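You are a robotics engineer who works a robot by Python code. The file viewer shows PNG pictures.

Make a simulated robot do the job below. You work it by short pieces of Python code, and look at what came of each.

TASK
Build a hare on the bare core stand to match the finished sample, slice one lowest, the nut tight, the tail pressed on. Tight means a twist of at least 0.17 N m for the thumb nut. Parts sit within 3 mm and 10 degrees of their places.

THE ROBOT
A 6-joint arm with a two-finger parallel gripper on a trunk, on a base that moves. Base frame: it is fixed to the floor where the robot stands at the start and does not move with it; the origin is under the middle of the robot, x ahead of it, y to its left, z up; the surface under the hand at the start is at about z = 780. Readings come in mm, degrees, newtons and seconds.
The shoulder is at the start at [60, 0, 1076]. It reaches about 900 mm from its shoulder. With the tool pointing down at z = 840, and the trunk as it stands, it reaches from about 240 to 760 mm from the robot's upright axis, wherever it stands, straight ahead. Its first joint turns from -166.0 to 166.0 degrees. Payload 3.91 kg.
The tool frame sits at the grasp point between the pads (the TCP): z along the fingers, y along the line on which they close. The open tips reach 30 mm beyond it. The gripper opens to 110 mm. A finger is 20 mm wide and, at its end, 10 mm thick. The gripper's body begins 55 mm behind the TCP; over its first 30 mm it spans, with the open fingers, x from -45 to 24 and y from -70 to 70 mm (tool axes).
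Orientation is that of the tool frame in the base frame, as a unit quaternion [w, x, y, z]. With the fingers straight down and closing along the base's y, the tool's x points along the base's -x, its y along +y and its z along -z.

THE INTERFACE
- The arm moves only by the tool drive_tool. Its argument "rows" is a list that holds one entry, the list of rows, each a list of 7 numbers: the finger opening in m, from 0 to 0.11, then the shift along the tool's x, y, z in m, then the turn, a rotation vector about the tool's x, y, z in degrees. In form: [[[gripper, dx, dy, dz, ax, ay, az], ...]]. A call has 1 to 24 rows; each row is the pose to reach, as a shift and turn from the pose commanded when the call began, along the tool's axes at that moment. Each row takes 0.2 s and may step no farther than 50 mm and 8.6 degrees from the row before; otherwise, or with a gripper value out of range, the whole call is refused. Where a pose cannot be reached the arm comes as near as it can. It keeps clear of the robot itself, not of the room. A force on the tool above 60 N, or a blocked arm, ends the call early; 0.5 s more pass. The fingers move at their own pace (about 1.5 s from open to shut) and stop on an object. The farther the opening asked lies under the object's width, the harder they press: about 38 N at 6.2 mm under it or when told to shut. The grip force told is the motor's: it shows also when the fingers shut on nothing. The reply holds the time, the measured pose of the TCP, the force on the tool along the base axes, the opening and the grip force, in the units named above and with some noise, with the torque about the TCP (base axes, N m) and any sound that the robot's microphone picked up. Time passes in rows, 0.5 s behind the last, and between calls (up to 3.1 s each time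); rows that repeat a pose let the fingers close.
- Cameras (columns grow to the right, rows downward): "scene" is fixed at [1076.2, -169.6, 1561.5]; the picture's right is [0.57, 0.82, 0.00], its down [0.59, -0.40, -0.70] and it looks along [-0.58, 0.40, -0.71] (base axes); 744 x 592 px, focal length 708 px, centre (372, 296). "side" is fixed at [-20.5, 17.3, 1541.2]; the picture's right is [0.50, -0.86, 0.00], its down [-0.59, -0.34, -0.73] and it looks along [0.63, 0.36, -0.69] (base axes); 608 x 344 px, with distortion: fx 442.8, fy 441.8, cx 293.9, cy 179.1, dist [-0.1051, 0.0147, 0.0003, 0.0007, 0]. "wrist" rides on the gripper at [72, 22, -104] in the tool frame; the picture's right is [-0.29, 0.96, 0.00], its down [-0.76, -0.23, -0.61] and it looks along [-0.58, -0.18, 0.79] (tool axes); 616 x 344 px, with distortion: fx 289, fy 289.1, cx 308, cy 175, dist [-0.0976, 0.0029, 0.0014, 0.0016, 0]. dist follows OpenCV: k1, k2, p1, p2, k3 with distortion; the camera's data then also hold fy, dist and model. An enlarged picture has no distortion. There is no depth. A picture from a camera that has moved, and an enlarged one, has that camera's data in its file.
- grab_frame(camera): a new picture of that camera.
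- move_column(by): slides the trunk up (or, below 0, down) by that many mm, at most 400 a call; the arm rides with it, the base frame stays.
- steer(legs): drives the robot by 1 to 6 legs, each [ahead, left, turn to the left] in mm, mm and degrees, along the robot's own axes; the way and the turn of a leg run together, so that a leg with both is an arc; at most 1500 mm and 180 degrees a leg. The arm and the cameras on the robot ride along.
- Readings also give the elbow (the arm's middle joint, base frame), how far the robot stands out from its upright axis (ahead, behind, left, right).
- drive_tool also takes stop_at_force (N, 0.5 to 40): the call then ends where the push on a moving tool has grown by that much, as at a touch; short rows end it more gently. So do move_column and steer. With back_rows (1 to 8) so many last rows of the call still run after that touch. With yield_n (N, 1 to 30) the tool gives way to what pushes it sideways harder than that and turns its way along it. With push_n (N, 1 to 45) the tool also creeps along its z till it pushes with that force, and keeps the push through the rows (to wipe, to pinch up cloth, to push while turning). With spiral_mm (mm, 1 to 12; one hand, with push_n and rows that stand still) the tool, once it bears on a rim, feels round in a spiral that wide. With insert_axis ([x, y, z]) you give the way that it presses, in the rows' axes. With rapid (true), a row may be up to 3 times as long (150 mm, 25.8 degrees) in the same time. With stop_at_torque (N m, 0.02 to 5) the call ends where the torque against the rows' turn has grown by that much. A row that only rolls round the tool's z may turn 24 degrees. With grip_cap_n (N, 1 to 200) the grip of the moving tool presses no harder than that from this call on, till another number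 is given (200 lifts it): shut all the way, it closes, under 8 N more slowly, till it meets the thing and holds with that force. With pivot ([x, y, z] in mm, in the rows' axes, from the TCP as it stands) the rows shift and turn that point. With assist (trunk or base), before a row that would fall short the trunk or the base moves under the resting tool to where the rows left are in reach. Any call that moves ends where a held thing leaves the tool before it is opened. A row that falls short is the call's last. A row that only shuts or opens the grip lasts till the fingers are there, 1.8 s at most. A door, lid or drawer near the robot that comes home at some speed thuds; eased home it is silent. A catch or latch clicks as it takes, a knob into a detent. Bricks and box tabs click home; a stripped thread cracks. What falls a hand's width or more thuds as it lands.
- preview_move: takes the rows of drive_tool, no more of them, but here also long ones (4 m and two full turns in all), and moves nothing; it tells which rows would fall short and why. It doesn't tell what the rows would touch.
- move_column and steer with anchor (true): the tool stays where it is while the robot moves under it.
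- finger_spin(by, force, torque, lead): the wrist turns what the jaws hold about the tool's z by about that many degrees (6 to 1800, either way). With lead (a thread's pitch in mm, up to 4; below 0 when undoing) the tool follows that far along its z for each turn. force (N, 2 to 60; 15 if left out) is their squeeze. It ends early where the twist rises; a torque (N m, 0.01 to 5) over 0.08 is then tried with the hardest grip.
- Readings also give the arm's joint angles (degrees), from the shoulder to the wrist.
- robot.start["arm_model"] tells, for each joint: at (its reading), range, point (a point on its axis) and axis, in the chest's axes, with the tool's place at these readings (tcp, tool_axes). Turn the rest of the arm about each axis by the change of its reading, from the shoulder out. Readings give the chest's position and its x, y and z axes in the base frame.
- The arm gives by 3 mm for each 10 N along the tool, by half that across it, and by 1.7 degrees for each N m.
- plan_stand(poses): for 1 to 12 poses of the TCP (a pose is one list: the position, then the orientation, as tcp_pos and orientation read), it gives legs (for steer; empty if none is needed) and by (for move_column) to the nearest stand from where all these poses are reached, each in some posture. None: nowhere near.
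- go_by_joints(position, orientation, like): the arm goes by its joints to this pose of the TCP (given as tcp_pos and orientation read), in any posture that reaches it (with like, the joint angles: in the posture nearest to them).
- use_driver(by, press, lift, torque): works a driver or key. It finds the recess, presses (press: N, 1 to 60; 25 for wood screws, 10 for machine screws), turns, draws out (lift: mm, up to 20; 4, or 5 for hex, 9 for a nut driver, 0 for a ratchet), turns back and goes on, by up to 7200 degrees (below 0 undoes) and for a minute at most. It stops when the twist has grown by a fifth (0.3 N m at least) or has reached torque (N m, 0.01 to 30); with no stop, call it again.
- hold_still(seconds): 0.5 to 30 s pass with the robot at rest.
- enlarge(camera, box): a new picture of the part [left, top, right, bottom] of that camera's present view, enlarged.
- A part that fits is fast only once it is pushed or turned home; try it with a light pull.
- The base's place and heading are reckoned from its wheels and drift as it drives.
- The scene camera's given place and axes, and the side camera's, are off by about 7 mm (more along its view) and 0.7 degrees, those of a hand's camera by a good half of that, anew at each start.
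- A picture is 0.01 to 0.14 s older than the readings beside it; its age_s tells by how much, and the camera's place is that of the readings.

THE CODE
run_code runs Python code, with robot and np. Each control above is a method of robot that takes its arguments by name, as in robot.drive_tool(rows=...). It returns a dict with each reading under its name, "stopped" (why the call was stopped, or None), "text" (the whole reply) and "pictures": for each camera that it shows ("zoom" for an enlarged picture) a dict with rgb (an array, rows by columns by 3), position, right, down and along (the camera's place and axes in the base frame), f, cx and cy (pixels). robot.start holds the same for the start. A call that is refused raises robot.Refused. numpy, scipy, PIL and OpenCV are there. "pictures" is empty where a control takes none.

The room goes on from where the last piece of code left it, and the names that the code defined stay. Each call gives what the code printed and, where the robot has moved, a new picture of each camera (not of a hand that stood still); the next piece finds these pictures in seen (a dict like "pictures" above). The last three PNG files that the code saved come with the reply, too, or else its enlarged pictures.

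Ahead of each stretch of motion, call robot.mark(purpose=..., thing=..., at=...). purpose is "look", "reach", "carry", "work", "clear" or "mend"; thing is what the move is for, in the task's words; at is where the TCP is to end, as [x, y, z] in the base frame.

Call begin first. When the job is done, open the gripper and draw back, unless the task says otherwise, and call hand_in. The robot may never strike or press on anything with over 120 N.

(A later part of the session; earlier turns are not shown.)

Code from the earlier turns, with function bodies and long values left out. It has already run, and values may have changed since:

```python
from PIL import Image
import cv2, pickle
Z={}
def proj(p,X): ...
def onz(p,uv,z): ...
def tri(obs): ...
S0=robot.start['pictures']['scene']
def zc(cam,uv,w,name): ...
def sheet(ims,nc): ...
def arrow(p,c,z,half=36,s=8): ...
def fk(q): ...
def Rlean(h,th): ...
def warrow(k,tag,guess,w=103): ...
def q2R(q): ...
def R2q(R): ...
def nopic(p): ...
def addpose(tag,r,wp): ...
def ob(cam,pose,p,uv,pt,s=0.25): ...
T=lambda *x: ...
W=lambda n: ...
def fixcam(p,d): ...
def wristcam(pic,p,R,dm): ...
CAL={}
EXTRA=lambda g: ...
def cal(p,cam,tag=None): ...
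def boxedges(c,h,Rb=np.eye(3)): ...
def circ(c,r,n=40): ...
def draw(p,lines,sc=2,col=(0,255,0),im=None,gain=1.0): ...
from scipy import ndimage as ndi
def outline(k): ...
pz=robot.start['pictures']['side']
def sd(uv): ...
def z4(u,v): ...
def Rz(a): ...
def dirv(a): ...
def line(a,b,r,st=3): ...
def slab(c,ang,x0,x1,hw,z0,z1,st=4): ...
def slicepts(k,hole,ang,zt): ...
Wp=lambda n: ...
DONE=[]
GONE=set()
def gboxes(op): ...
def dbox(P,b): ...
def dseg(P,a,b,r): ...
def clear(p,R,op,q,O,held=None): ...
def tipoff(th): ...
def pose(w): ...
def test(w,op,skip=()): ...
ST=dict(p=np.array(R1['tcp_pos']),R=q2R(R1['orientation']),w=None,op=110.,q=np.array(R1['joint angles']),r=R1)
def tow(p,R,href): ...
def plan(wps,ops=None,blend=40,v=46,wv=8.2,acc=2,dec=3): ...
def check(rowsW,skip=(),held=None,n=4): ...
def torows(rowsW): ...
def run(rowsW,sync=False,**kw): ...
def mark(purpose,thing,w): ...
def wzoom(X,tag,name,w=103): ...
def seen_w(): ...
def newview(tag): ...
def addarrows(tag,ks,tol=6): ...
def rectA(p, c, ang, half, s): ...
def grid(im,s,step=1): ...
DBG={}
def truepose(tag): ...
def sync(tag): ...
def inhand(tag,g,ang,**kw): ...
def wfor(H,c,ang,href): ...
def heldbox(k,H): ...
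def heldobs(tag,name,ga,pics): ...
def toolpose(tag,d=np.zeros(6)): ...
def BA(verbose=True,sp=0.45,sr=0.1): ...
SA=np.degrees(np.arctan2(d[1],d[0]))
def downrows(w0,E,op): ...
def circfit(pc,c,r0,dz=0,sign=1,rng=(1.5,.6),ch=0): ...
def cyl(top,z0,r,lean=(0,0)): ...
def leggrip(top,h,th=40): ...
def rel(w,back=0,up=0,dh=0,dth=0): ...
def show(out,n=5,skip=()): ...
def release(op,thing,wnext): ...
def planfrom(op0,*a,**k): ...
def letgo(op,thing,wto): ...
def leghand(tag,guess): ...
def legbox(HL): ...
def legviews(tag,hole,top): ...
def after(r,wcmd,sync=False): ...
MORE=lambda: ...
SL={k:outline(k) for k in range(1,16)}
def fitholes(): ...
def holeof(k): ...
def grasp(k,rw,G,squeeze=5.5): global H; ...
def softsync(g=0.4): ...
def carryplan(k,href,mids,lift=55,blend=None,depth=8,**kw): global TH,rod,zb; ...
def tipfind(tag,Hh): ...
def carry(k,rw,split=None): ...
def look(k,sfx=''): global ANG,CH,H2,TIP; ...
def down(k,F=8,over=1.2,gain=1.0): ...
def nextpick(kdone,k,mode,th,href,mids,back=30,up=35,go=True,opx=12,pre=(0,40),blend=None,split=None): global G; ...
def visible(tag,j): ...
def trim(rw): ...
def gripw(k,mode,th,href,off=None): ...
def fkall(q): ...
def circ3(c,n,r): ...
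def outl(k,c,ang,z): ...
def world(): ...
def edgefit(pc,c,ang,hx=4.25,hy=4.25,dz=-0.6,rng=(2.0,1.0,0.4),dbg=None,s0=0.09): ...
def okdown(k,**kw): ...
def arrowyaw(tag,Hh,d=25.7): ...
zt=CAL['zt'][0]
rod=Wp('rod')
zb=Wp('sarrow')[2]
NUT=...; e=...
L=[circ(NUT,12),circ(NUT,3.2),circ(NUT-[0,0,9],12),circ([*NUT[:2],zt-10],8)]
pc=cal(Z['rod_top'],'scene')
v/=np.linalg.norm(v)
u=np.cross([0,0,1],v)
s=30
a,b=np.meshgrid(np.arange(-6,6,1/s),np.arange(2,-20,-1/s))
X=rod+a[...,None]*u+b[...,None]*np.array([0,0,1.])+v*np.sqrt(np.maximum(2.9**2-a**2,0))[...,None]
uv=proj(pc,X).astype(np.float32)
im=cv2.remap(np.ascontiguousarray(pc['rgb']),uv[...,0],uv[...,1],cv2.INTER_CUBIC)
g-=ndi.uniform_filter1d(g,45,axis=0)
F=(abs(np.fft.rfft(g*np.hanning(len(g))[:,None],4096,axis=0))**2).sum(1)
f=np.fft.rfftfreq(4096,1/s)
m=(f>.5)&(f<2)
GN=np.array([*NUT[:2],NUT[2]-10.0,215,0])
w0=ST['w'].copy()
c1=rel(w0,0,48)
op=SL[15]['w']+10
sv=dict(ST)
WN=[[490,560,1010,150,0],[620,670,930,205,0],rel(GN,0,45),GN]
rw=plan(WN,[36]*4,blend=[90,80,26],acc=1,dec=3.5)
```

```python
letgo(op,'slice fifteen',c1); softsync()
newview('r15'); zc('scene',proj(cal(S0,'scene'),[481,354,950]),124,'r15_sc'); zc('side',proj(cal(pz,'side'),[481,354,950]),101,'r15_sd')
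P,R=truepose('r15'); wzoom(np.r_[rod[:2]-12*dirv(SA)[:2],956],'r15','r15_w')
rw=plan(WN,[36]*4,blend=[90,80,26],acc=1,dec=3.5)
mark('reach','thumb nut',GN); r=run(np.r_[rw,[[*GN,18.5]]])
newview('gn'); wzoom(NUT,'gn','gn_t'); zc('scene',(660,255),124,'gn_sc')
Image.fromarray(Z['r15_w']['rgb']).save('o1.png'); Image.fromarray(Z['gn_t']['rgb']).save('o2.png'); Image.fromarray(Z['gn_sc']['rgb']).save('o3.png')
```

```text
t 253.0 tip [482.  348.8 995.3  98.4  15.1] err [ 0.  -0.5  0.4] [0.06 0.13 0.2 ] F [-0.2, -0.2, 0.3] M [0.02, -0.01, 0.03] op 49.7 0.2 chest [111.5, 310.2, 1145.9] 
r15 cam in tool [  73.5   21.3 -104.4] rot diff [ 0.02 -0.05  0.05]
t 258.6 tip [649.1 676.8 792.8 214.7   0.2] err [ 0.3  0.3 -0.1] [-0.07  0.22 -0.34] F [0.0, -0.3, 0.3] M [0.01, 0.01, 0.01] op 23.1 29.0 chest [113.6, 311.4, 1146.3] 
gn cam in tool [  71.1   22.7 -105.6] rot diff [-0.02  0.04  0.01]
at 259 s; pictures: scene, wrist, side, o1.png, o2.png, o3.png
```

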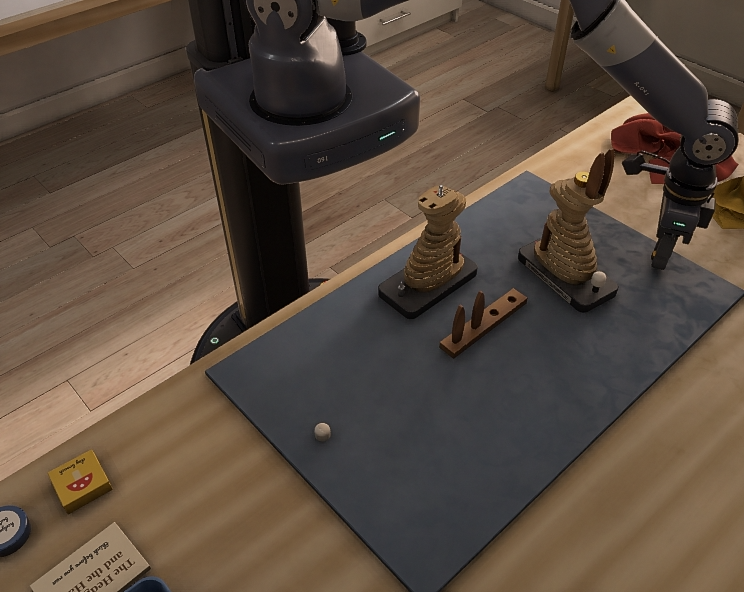

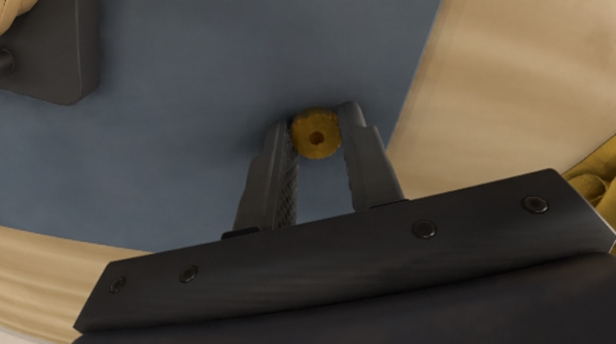

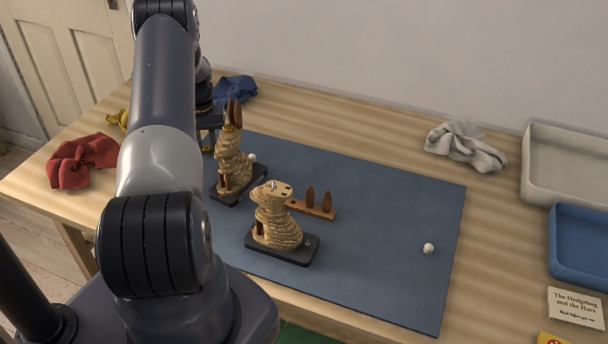

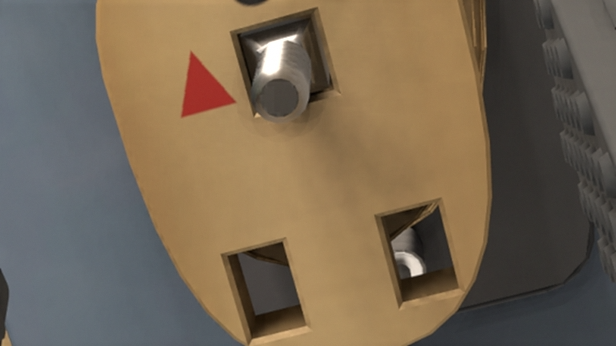

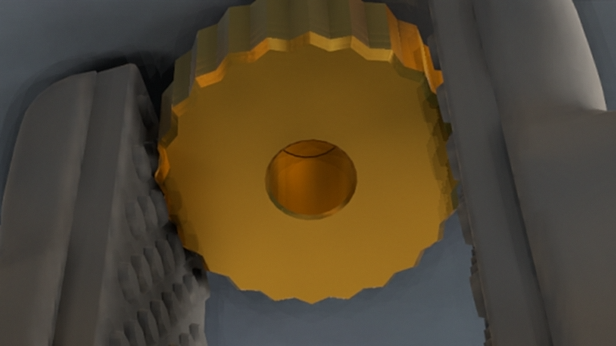

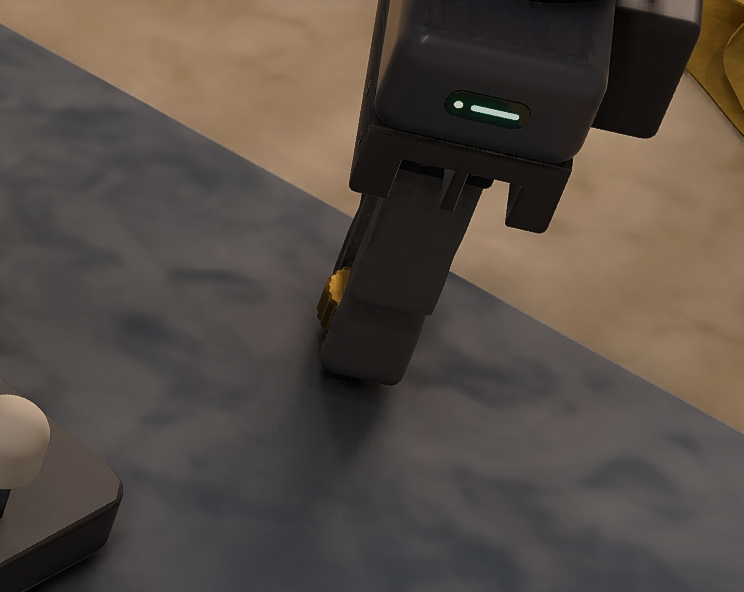

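```python
P,R=truepose('gn'); pc=cal(Z['gn_t'],'wrist','gn'); g=onz(pc,(310.5,180),NUT[2]); c,rr,n=circfit(pc,g,3.5,sign=0,rng=(.5,.25)); print(g,c,rr,n,'vs',NUT)
HN=dict(c=R.T@(c-P),R=R.T@Rz(215)); print('in tool',HN['c'])
GONE.add('nut'); softsync()
# slice 15's arrow as a landmark
ga=np.r_[rod[:2],956.2]+Rz(SA)@[-0.7,9.4,0]; o=[]
for n,cam in (('r15_sc','scene'),('r15_sd','side'),('r15_w','wrist')):
    pc=cal(Z[n],cam,'r15'); a=arrow(pc,ga,ga[2],half=8); print(cam,a)
    if a and 19<a[1]<23.5: ob(cam,'r15' if cam=='wrist' else None,Z[n],proj(pc,a[0]),W('a15'),.12)
CAL[('W','a15')]=list(ga); ob('wrist','r15',Z['r15_w'],(278.5,98),W('rod'),.15); BA(0); rod=Wp('rod'); print(Wp('a15'),rod,Rz(SA).T@(Wp('a15')-rod))
```

```text
[649.16728901 676.82887673 802.96044687] [649.16511835 676.82978499 802.96044687] 3.711047643744213 57 vs [648.78011771 676.47482439 802.96044687]
in tool [ 0.08600968 -0.1776638  19.78443989]
scene (array([471.77449886, 352.45071252, 956.2       ]), np.float32(21.415096))
side (array([471.36988956, 352.38307549, 956.2       ]), np.float32(21.002872))
wrist (array([472.17422132, 353.1106204 , 956.2       ]), np.float32(21.413033))
rms 0.148 worst [('side', 'w1', ('T', (-10, 55, 30)), 0.99), ('wrist', 'w2', ('W', 'earB'), 0.41), ('side', 'w1', ('S', (1, -2)), 0.4), ('side', 'w1', ('S', (1, -1)), 0.38)]
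[471.64735023 352.61965715 955.92860108] [480.79096619 354.09788211 970.81879673] [ -0.19770227   9.26022546 -14.89019566]
at 259 s; pictures: none, as the robot has not moved
```

```python
NH=13.8
def nutw(top,h):
    R=Rlean(h,0); p=np.asarray(top)-R@HN['c']; return tow(p,R,h)
HOV=nutw(rod+[0,0,2.5+NH],325); w0=ST['w'].copy(); print(HOV)
wps=[rel(w0,0,60),[590,670,985,240,0],[490,560,1012,275,0],rel(HOV,0,34),rel(HOV,0,16)]
rw=plan(wps,blend=[30,80,90,20],dec=2.5,wv=8.4); rw=np.r_[rw,[np.r_[rel(HOV,0,u),ST['op']] for u in (8,2.5,0)]]
check(rw,held=(HN['c']+[0,0,7],np.array([12,12,7]),np.eye(3)),n=6,skip=('mat',))
```

```text
[480.61860742 354.00168157 976.90323662 325.           0.        ]
20 rows; q end [  -8.   24.    0.  116.   -0.   39. -137.] max dq/row 14.0 min|J6| 39.0 rod/held:1.7 s15/held:16.0 s14/held:26.0 s13/held:36.0 s12/held:46.0 s11/held:56.0
at 259 s; pictures: none, as the robot has not moved
```

```python
mark('carry','thumb nut',HOV-[0,0,5,0,0]); r=run(rw)
newview('hn'); P,R=truepose('hn'); top=P+R@HN['c']; print(top,rod)
a=zc('scene',proj(cal(S0,'scene'),rod),124,'hn_sc'); b=zc('side',proj(cal(pz,'side'),rod),101,'hn_sd')
L=[circ(top,12),circ(top,3.7),circ(top-[0,0,9],12),circ(rod,1.96),circ(rod-[0,0,2],3)]
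Image.fromarray(draw(cal(a,'scene'),L,sc=4,gain=1.6)[700:1500,1050:1950]).save('o1.png'); Image.fromarray(draw(cal(b,'side'),L,sc=4,gain=1.3)[300:1000,800:1650]).save('o2.png')
c=wzoom(top,'hn','hn_t',w=150); Image.fromarray(draw(cal(c,'wrist','hn'),L+[outl(15,rod,SA,955.9),outl(14,rod,SA,945.9)],sc=2,gain=1.3)).save('o3.png')
```

```text
t 262.8 tip [480.5 353.9 977.8 324.8   0. ] err [-0.2 -0.2  0.9] [ 0.18 -0.18 -0.17] F [0.2, -0.2, -0.2] M [0.0, 0.0, 0.03] op 23.1 29.7 chest [113.0, 309.1, 1146.4] 
hn cam in tool [  71.8   22.9 -104.6] rot diff [-0.27  0.1  -0.12]
[480.32689157 354.05363997 987.86250163] [480.79096619 354.09788211 970.81879673]
at 263 s; pictures: scene, wrist, side, o1.png, o2.png, o3.png
```

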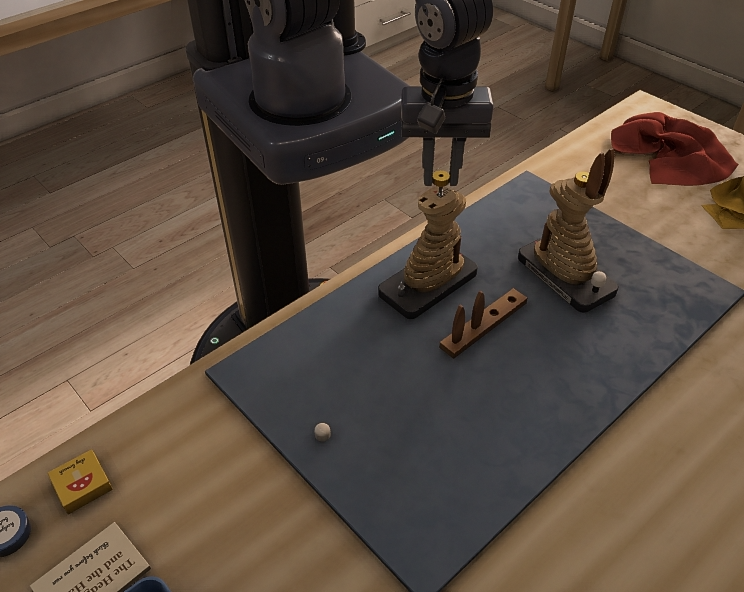

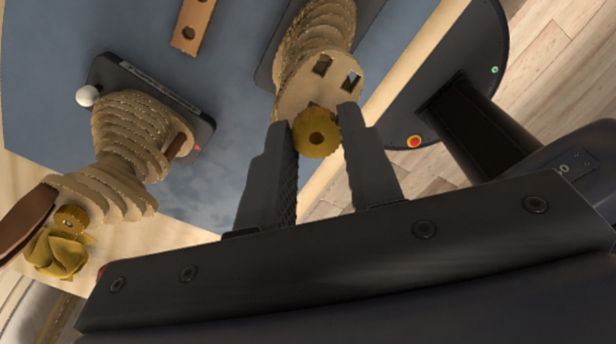

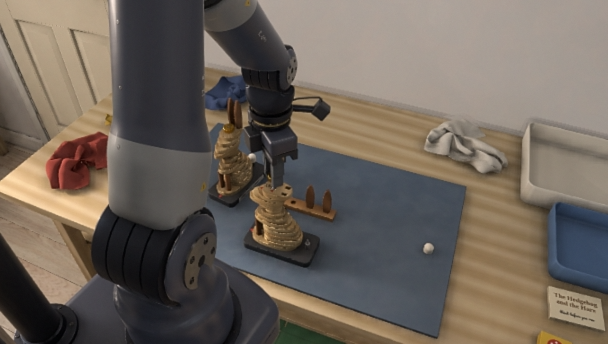

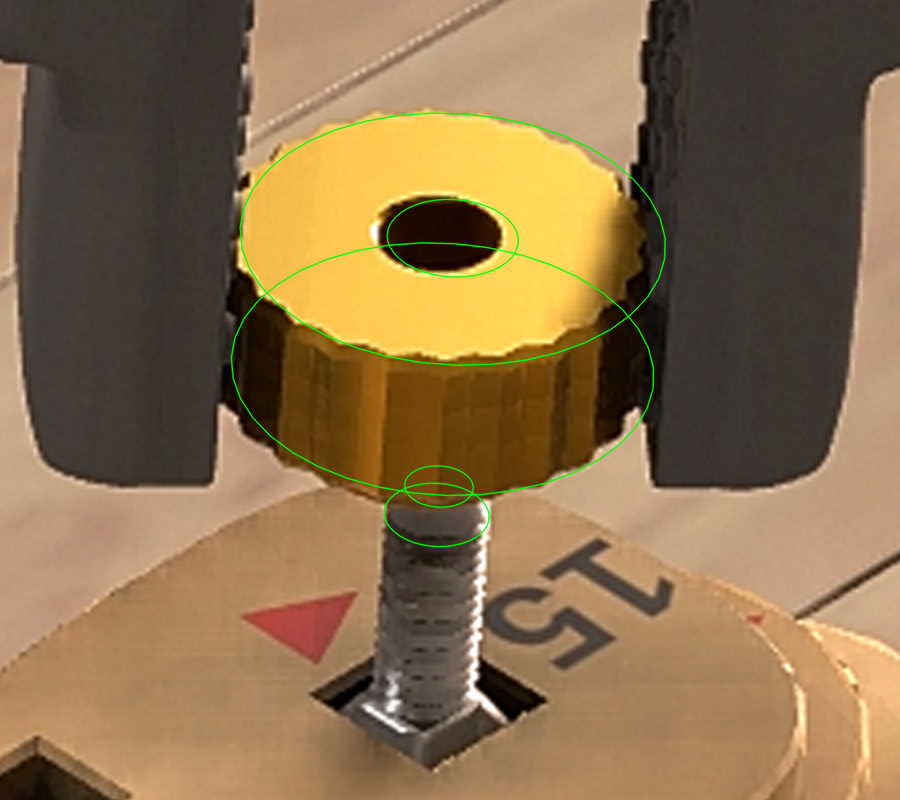

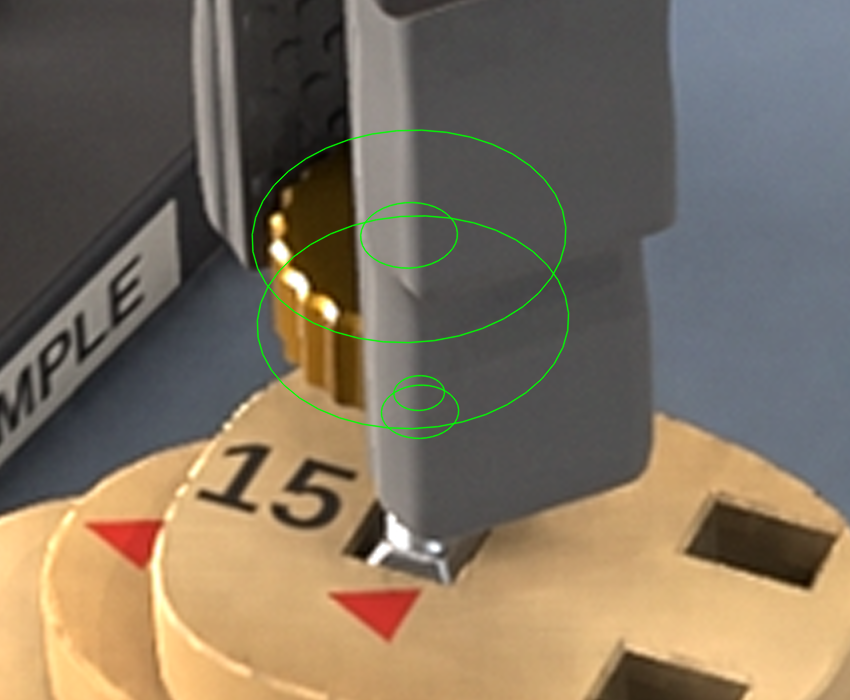

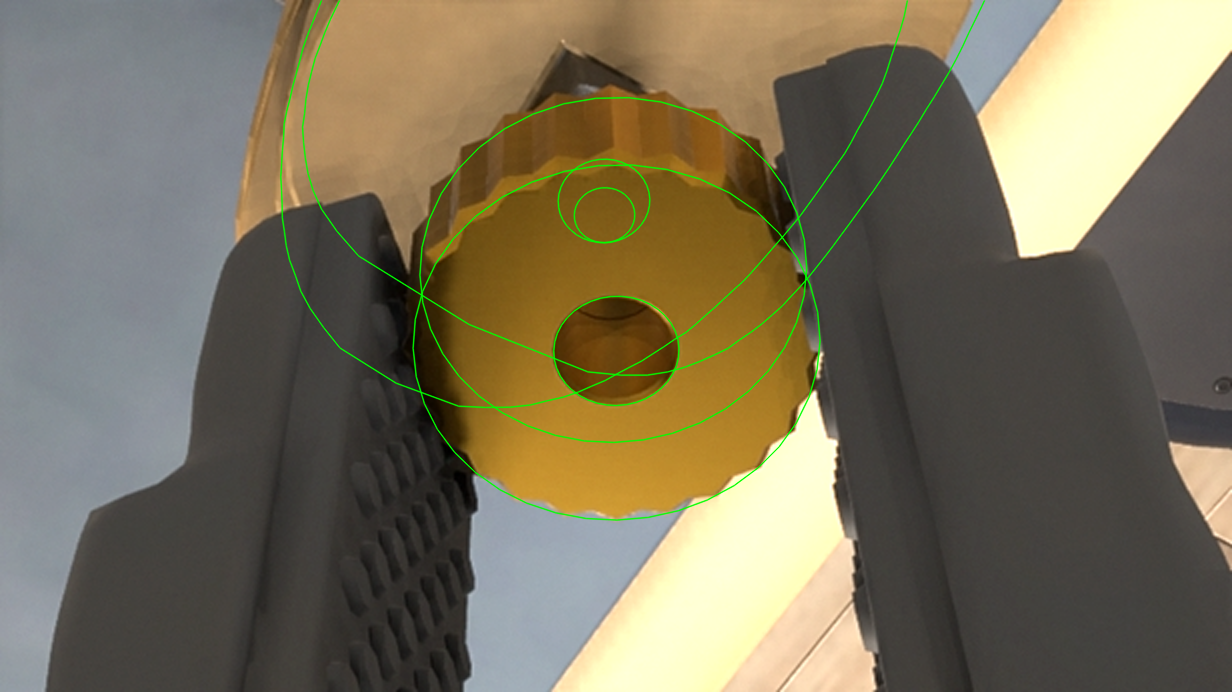

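```python
Z15=955.9; SLOT=[]
for sy in (1,-1):
    g=np.r_[rod[:2],Z15]+Rz(SA)@[-25,9*sy,0]
    a=edgefit(cal(Z['r15_w'],'wrist','r15'),g,SA,hx=5.25,hy=3.25,s0=0.03,rng=(1.5,.8,.35))
    p=wzoom(g,'hn',f'hn_sl{sy}'); b=edgefit(cal(p,'wrist','hn'),a[0],SA,hx=5.25,hy=3.25,s0=0.03,rng=(1.8,.8,.35),dbg=sy)
    c=edgefit(cal(Z['hn_sd'],'side'),a[0],SA,hx=5.25,hy=3.25,s0=0.03,rng=(1.0,.6,.35)); d=edgefit(cal(Z['hn_sc'],'scene'),a[0],SA,hx=5.25,hy=3.25,s0=0.03,rng=(1.0,.6,.35))
    for t in (a,b,c,d): print(sy,t[0].round(2),(Rz(SA).T@(t[0]-rod))[:2].round(2),round(t[1],1),t[2:])
    SLOT.append(a[0])
Image.fromarray(sheet([DBG[1],DBG[-1]],2)).save('o1.png')
```

```text
1 [475.75 328.57 955.9 ] [-24.58   8.53] 98.3 (np.float64(-0.01), 0.005, 60)
1 [475.55 329.45 955.9 ] [-23.68   8.6 ] 98.3 (np.float64(0.0), 0.004, 60)
1 [475.47 328.22 955.9 ] [-24.89   8.85] 98.6 (np.float64(-0.02), 0.023, 60)
1 [475.82 328.31 955.9 ] [-24.85   8.5 ] 98.4 (np.float64(-0.03), 0.03, 60)
-1 [493.52 331.16 955.9 ] [-24.48  -9.43] 98.3 (np.float64(-0.01), 0.006, 59)
-1 [493.36 332.03 955.9 ] [-23.59  -9.39] 98.3 (np.float64(0.0), 0.005, 60)
-1 [493.27 330.78 955.9 ] [-24.82  -9.13] 98.3 (np.float64(-0.0), 0.038, 58)
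-1 [493.62 330.9  955.9 ] [-24.75  -9.49] 98.5 (np.float64(-0.02), 0.024, 60)
at 263 s; pictures: o1.png
```

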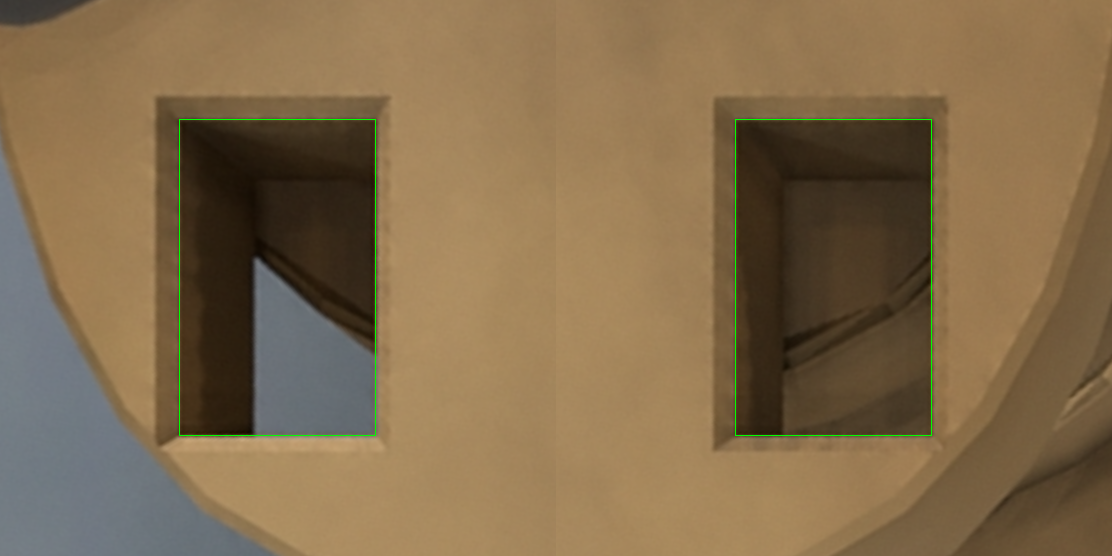

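```python
w0=ST['w'].copy(); E=w0+[0.25,1.15,0,0,0]
rw=[np.r_[E[:2],w0[2]-d,E[3:],ST['op']] for d in (0.7,2,3.5,5,6.5,8,9.5,11)]
r=run(rw,stop_at_force=4)
def nutlook(tag):
    newview(tag); a=zc('scene',proj(cal(S0,'scene'),rod),124,tag+'_sc'); b=zc('side',proj(cal(pz,'side'),rod),101,tag+'_sd')
    P,R=truepose(tag); top=P+R@HN['c']; print('nut top by the hand',top.round(2))
    L=[circ([*rod[:2],top[2]],12),circ([*rod[:2],top[2]],3.7)]
    Image.fromarray(draw(cal(a,'scene'),L,sc=4,gain=1.6)[750:1550,1050:1950]).save('o1.png'); Image.fromarray(draw(cal(b,'side'),L,sc=4,gain=1.3)[350:1050,800:1650]).save('o2.png')
    c=wzoom(top,tag,tag+'_t',w=103); Image.fromarray(c['rgb']).save('o3.png')
nutlook('n1')
```

```text
t 264.4 tip [480.5 354.2 971.8 324.8   0. ] err [-0.4 -1.1  5.9] [ 0.18 -0.18 -0.17] F [0.2, 0.0, -0.5] M [0.03, 0.01, 0.01] op 23.1 29.5 chest [112.9, 309.1, 1146.4] stopped in row 6: the force on the tool changed by as much as was aske
n1 cam in tool [  71.4   21.7 -104.7] rot diff [-0.27  0.03 -0.1 ]
nut top by the hand [480.39 354.52 981.98]
at 264 s; pictures: scene, wrist, side, o1.png, o2.png, o3.png
```

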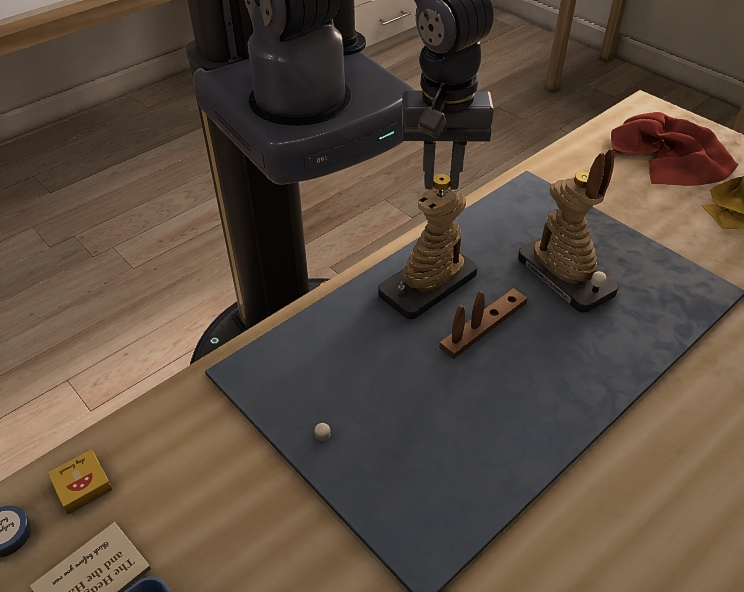

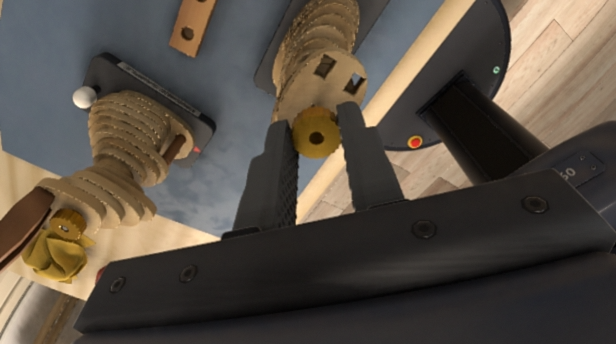

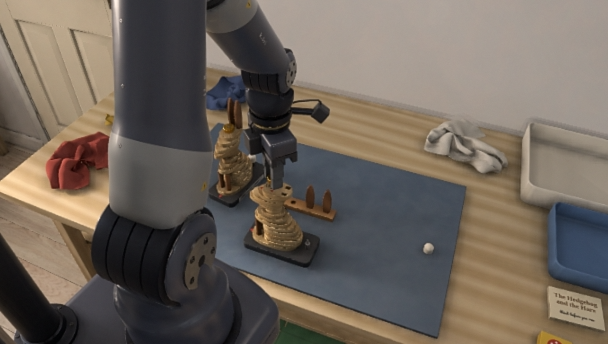

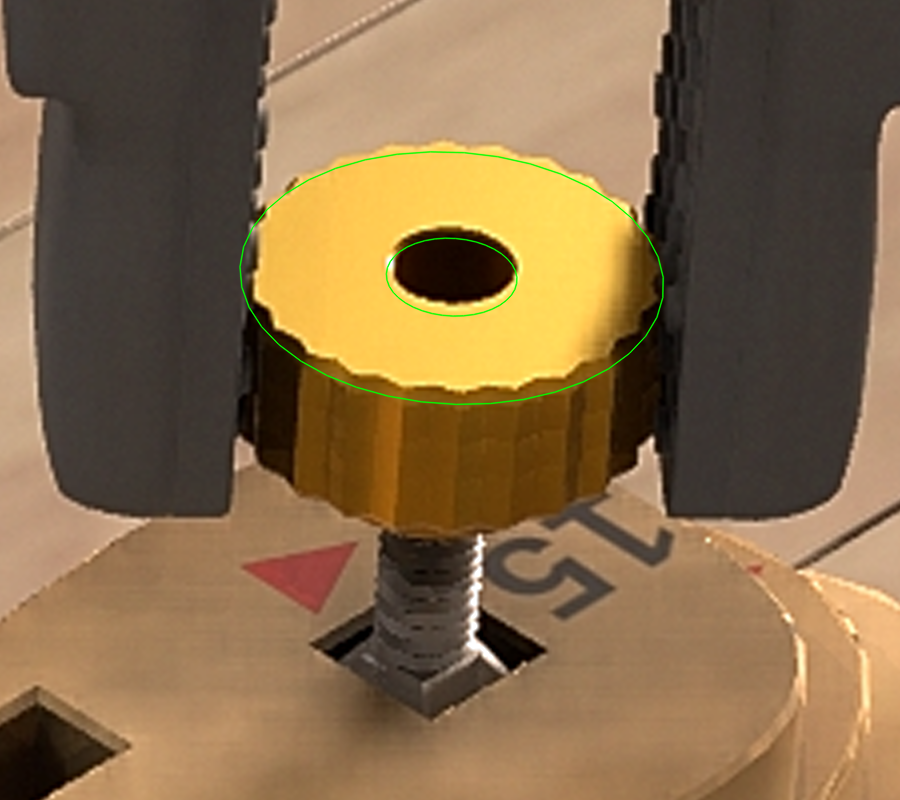

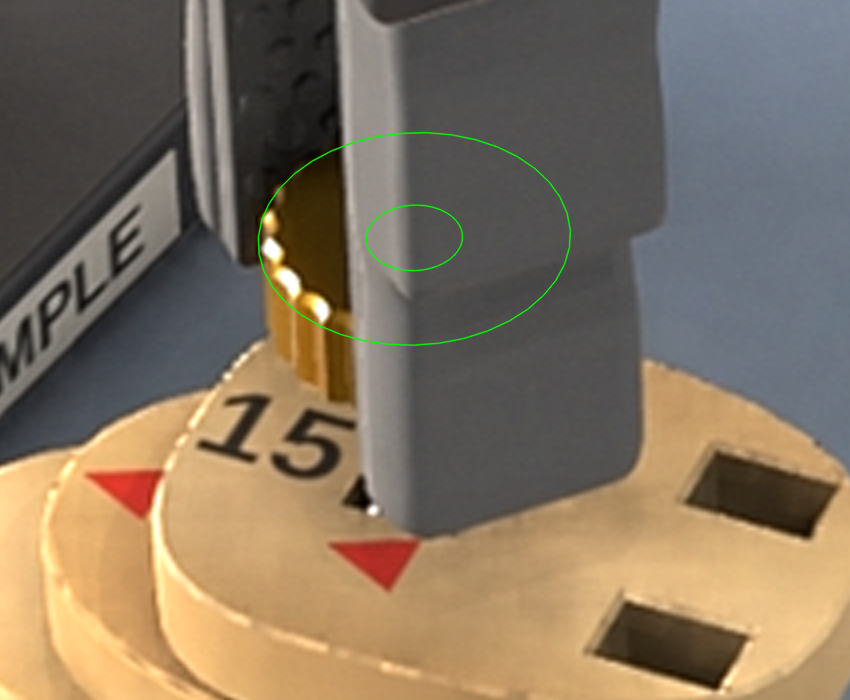

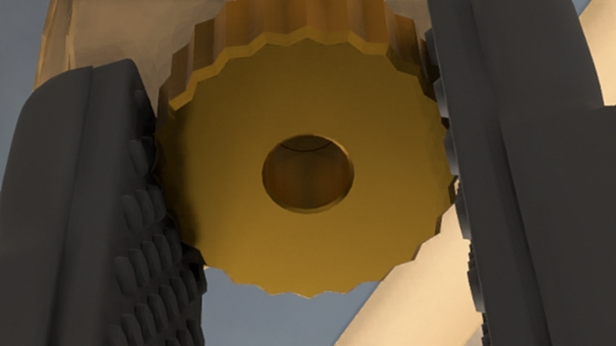

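```python
print([l for l in r['text'].split('\n') if 'allow' in l])
angs=[8,24,44,66,88,110,132,154,176,198,220,242,262,278,290]
rows=[[ST['op']/1000,0,0,0,0,0,float(a)] for a in angs]
print(robot.preview_move(rows=[rows])['text'])
z0=ST['pe'][2]; w0=ST['w'].copy()
mark('work','thumb nut',w0-[0,0,14,0,0])
r=robot.drive_tool(rows=[rows],push_n=4,stop_at_torque=0.12)
after(r,np.r_[w0[:3],w0[3]-290,0,ST['op']],sync=True); print(r['text']); print('sank',z0-ST['pe'][2])
nutlook('n2')
```

```text
["joints allow a turn about the tool's z of: [310.0, -30.0]"]
every row is in reach
t 268.1 tip [480.2 353.  962.9  34.7  -0.2] err [-0.4 -1.3 -8.9] [-0.07  0.22 -0.17] F [-1.2, -4.8, 5.8] M [-0.03, -0.01, 0.05] op 23.1 29.5 chest [112.6, 308.7, 1146.5] 
time_s: 268.1
tcp_pos: [479.7, 352.5, 993.2]
orientation: [0.0, 0.955, 0.298, -0.002]
ft_force: [-1.2, -4.8, 5.8]
moment: [-0.03, -0.01, 0.05]
opening: 23.1
finger_force: 29.5
joint angles: [-8.3, 26.4, 0.0, 117.0, -0.2, 36.8, 153.8]
elbow: [305.4, 328.1, 1486.4]
joints allow a turn about the tool's z of: [20.0, -320.0]
trunk travel left (down, up): [-586.0, 4.0]
robot x, y, heading: [109.9, 307.4, 0.1]
stands out: [464.0, 296.0, 296.0, 296.0]
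chest position: [112.6, 308.7, 1146.5]
chest axes: [[1.0, 0.0009, -0.0002], [-0.0009, 1.0, -0.0002], [0.0002, 0.0002, 1.0]]
sank 8.932360713100934
n2 cam in tool [  73.6   19.8 -105.3] rot diff [-0.08  0.02  0.1 ]
nut top by the hand [479.71 353.49 973.18]
at 268 s; pictures: scene, wrist, side, o1.png, o2.png, o3.png
```

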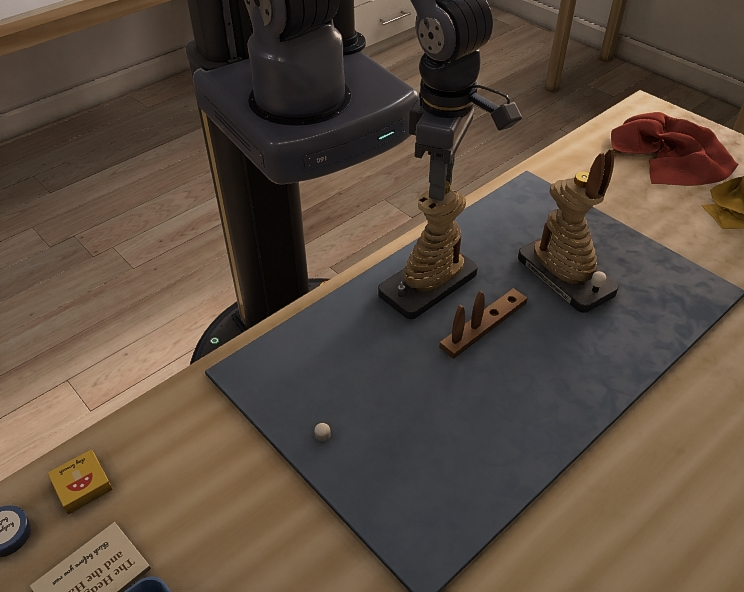

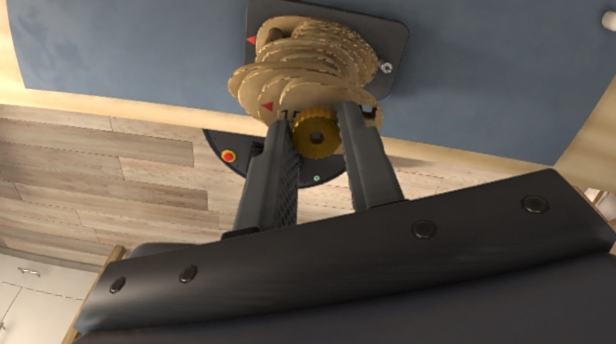

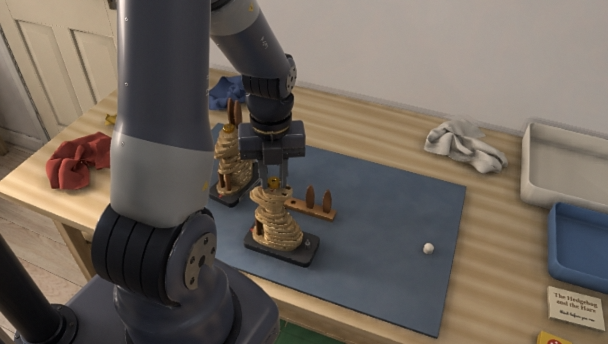

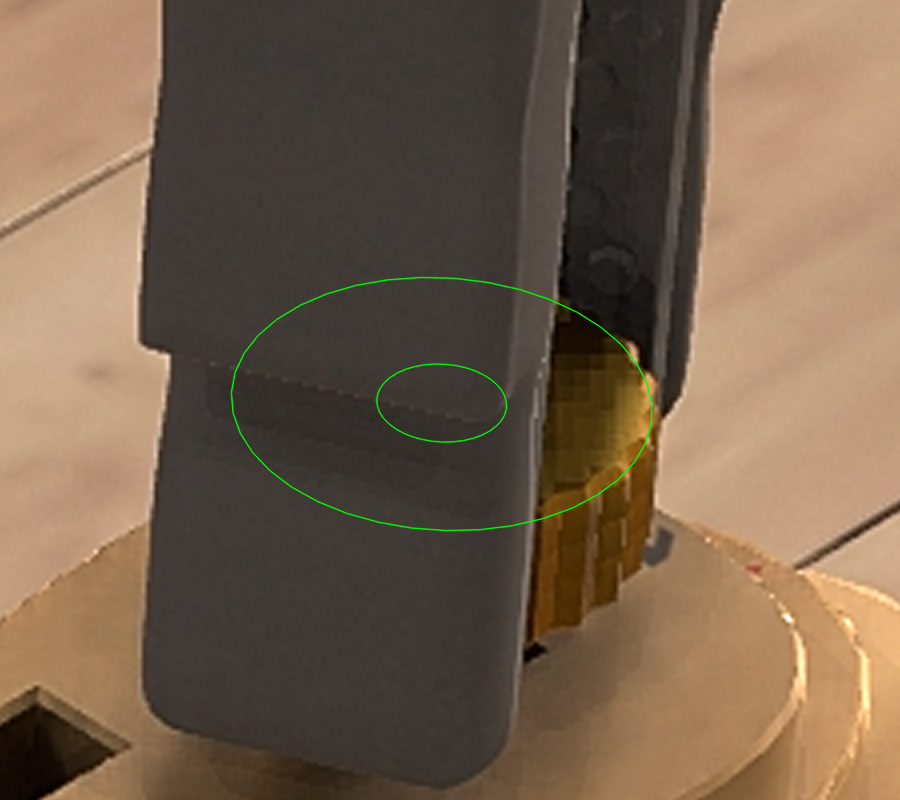

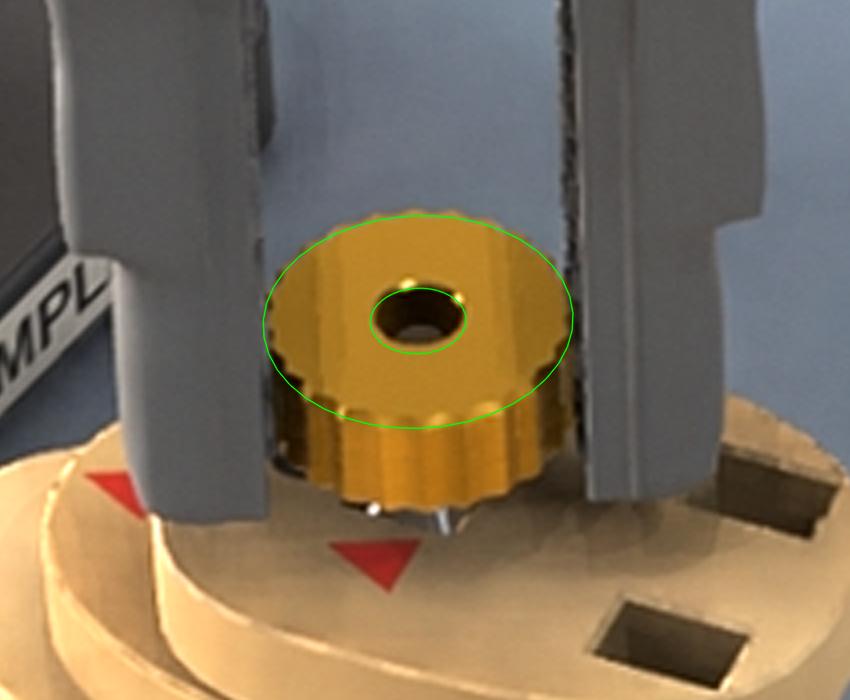

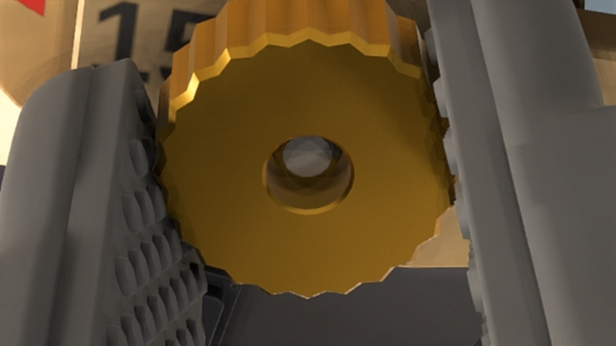

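```python
w0=ST['w'].copy()
r=run([np.r_[w0+[-0.2,-0.7,1.0,0,0],ST['op']]])
z0=ST['pe'][2]
r=robot.finger_spin(by=1800,force=15,torque=0.24,lead=1.0)
print(r['text'])
pm,Rm=np.array(r['tcp_pos']),q2R(r['orientation']); wm=tow(pm,Rm,180+8-r['joint angles'][6])
after(r,np.r_[wm,r['opening']],sync=True); print('sank',z0-ST['pe'][2])
nutlook('n3')
```

```text
t 268.5 tip [480.1 352.8 963.   34.7  -0.2] err [ 0.2  0.5 -0.9] [ 0.06  0.04 -0.  ] F [-1.1, -2.1, 1.3] M [-0.03, 0.01, 0.0] op 23.1 29.4 chest [112.9, 308.9, 1146.4] 
time_s: 335.0
tcp_pos: [480.9, 354.3, 990.2]
orientation: [0.003, 0.954, 0.3, 0.004]
ft_force: [0.7, 0.3, 0.1]
mean force: [0.3, 0.02, -0.25]
moment: [0.02, -0.01, 0.01]
opening: 36.7
finger_force: 0.1
joint angles: [-8.4, 26.7, 0.0, 117.4, -0.3, 35.5, 153.8]
elbow: [307.9, 328.8, 1488.2]
trunk travel left (down, up): [-586.0, 4.0]
robot x, y, heading: [109.9, 307.4, 0.1]
stands out: [463.0, 296.0, 296.0, 296.0]
chest position: [113.0, 309.1, 1146.4]
chest axes: [[1.0, 0.0009, -0.0005], [-0.0009, 1.0, -0.0006], [0.0005, 0.0006, 1.0]]
fingers rolled: 1080.0
strokes: 7
t 335.0 tip [481.1 354.  960.   34.9   0.3] err [-0.   0.1 -0.2] [-0.38 -0.27 -0.  ] F [0.7, 0.3, 0.1] M [0.02, -0.01, 0.01] op 36.7 0.1 chest [113.0, 309.1, 1146.4]  mean force: [0.3, 0.02, -0.25] fingers rolled: 1080.0 strokes: 7
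sank 3.0257173531656463
n3 cam in tool [  73.5   20.1 -103.6] rot diff [-0.03  0.01 -0.05]
nut top by the hand [480.97 354.81 969.89]
at 335 s; pictures: scene, wrist, side, o1.png, o2.png, o3.png
```

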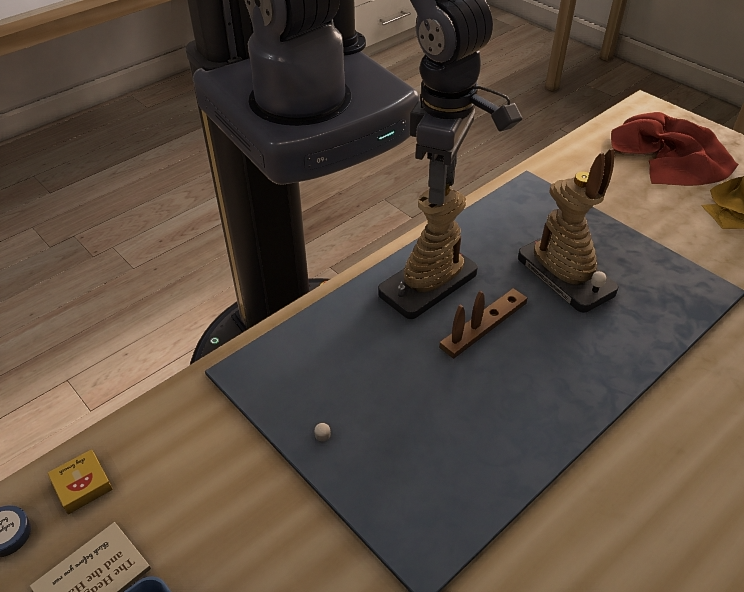

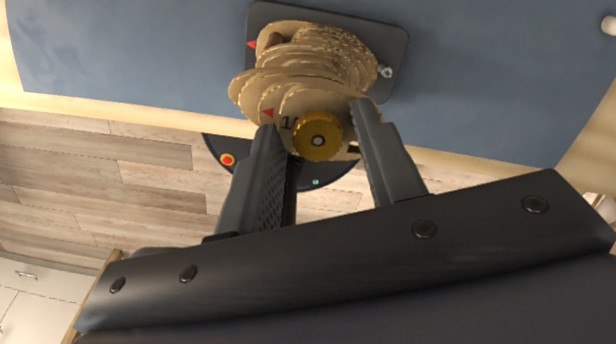

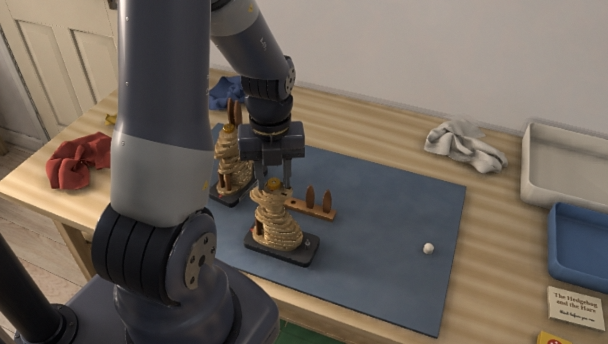

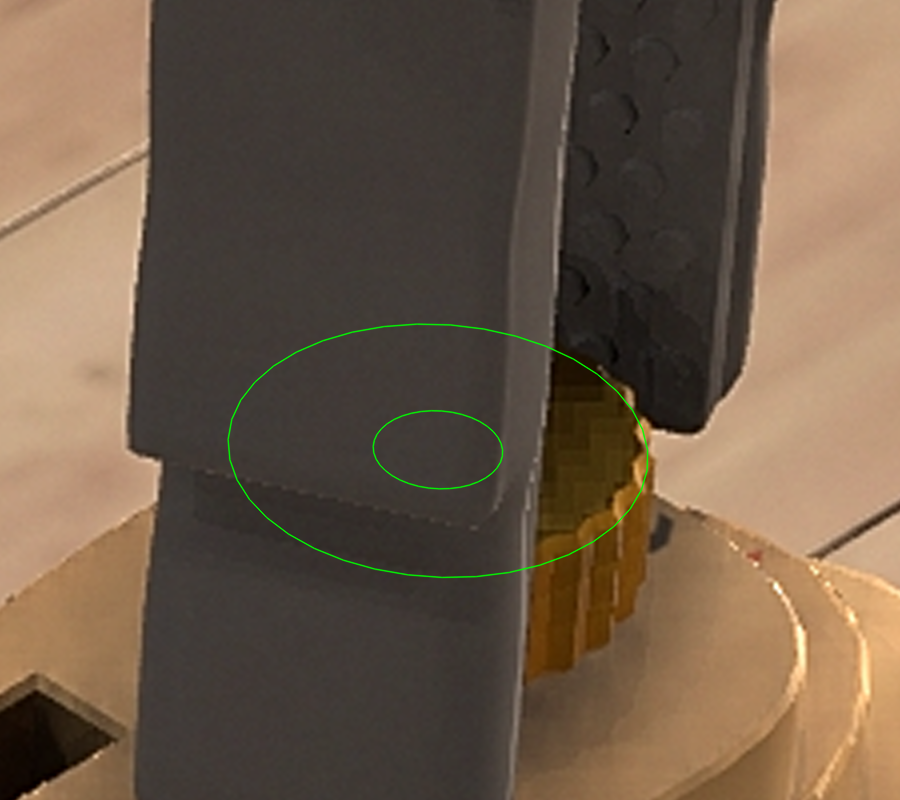

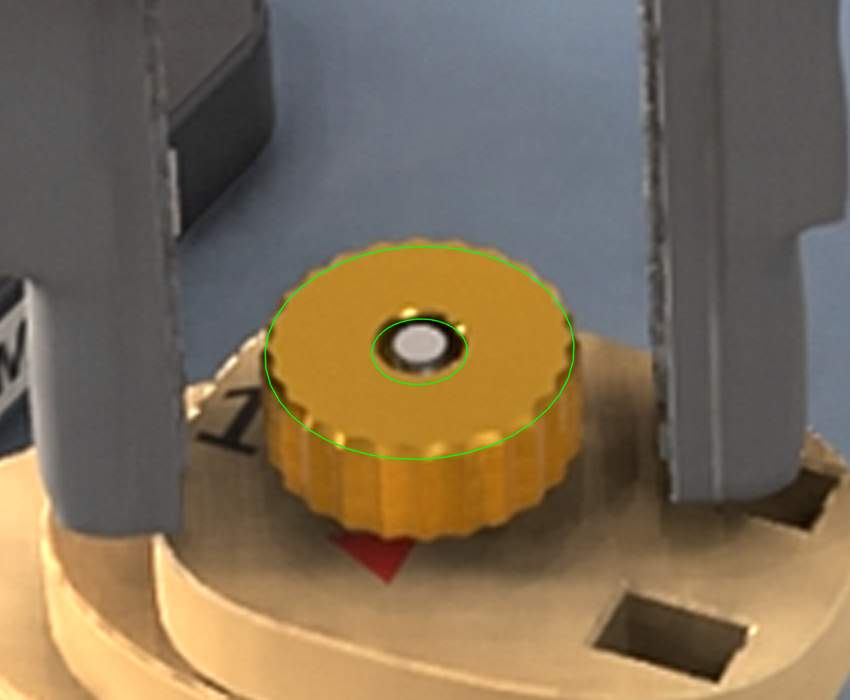

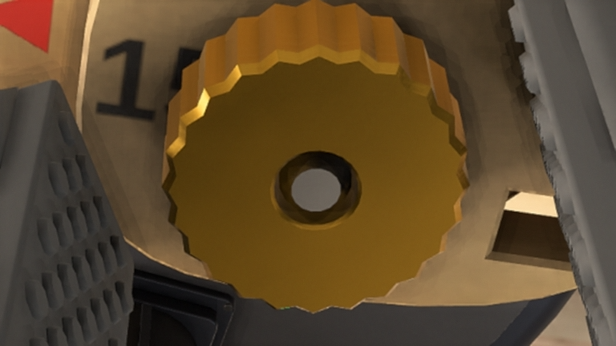

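```python
print({k:v for k,v in r.items() if k not in('pictures','text')})
z0=ST['pe'][2]
r=robot.finger_spin(by=540,force=15,torque=0.24,lead=1.0)
print(r['text'])
pm,Rm=np.array(r['tcp_pos']),q2R(r['orientation']); wm=tow(pm,Rm,180+8-r['joint angles'][6])
after(r,np.r_[wm,r['opening']],sync=True); print('sank',z0-ST['pe'][2])
nutlook('n4')
```

```text
{'stopped': None, 'time_s': 335.0, 'tcp_pos': [480.9, 354.3, 990.2], 'orientation': [0.003, 0.954, 0.3, 0.004], 'ft_force': [0.7, 0.3, 0.1], 'mean force': [0.3, 0.02, -0.25], 'moment': [0.02, -0.01, 0.01], 'opening': 36.7, 'finger_force': 0.1, 'joint angles': [-8.4, 26.7, 0.0, 117.4, -0.3, 35.5, 153.8], 'elbow': [307.9, 328.8, 1488.2], 'trunk travel left (down, up)': [-586.0, 4.0], 'robot x, y, heading': [109.9, 307.4, 0.1], 'stands out': [463.0, 296.0, 296.0, 296.0], 'chest position': [113.0, 309.1, 1146.4], 'chest axes': [[1.0, 0.0009, -0.0005], [-0.0009, 1.0, -0.0006], [0.0005, 0.0006, 1.0]], 'fingers rolled': 1080.0, 'strokes': 7}
time_s: 366.5
tcp_pos: [480.0, 355.3, 989.6]
orientation: [0.003, 0.007, 1.0, 0.003]
ft_force: [0.4, -0.2, -0.7]
mean force: [0.15, 0.13, 0.2]
moment: [0.02, -0.02, 0.0]
opening: 37.2
finger_force: 0.1
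joint angles: [-8.0, 26.8, 0.0, 117.4, 0.4, 35.5, 8.5]
elbow: [311.3, 326.9, 1486.3]
trunk travel left (down, up): [-586.0, 4.0]
robot x, y, heading: [109.9, 307.4, 0.1]
stands out: [418.0, 296.0, 296.0, 296.0]
chest position: [113.0, 309.1, 1146.4]
chest axes: [[1.0, 0.0009, -0.0005], [-0.0009, 1.0, -0.0006], [0.0005, 0.0006, 1.0]]
fingers rolled: 210.0
strokes: 4
stopped: the twist at the wrist rose to the torque asked for
t 366.5 tip [480.3 354.8 959.4 179.2  -0.3] err [ 0.4 -0.9 -0.2] [ 0.35 -0.    0.  ] F [0.4, -0.2, -0.7] M [0.02, -0.02, 0.0] op 37.2 0.1 chest [113.0, 309.1, 1146.4] the twist at the wrist rose to the torque asked for mean force: [0.15, 0.13, 0.2] fingers rolled: 210.0 strokes: 4
sank 0.5796019823678762
n4 cam in tool [  71.8   22.  -104.2] rot diff [ 0.05  0.25 -0.02]
nut top by the hand [480.43 354.6  969.37]
at 367 s; pictures: scene, wrist, side, o1.png, o2.png, o3.png
```

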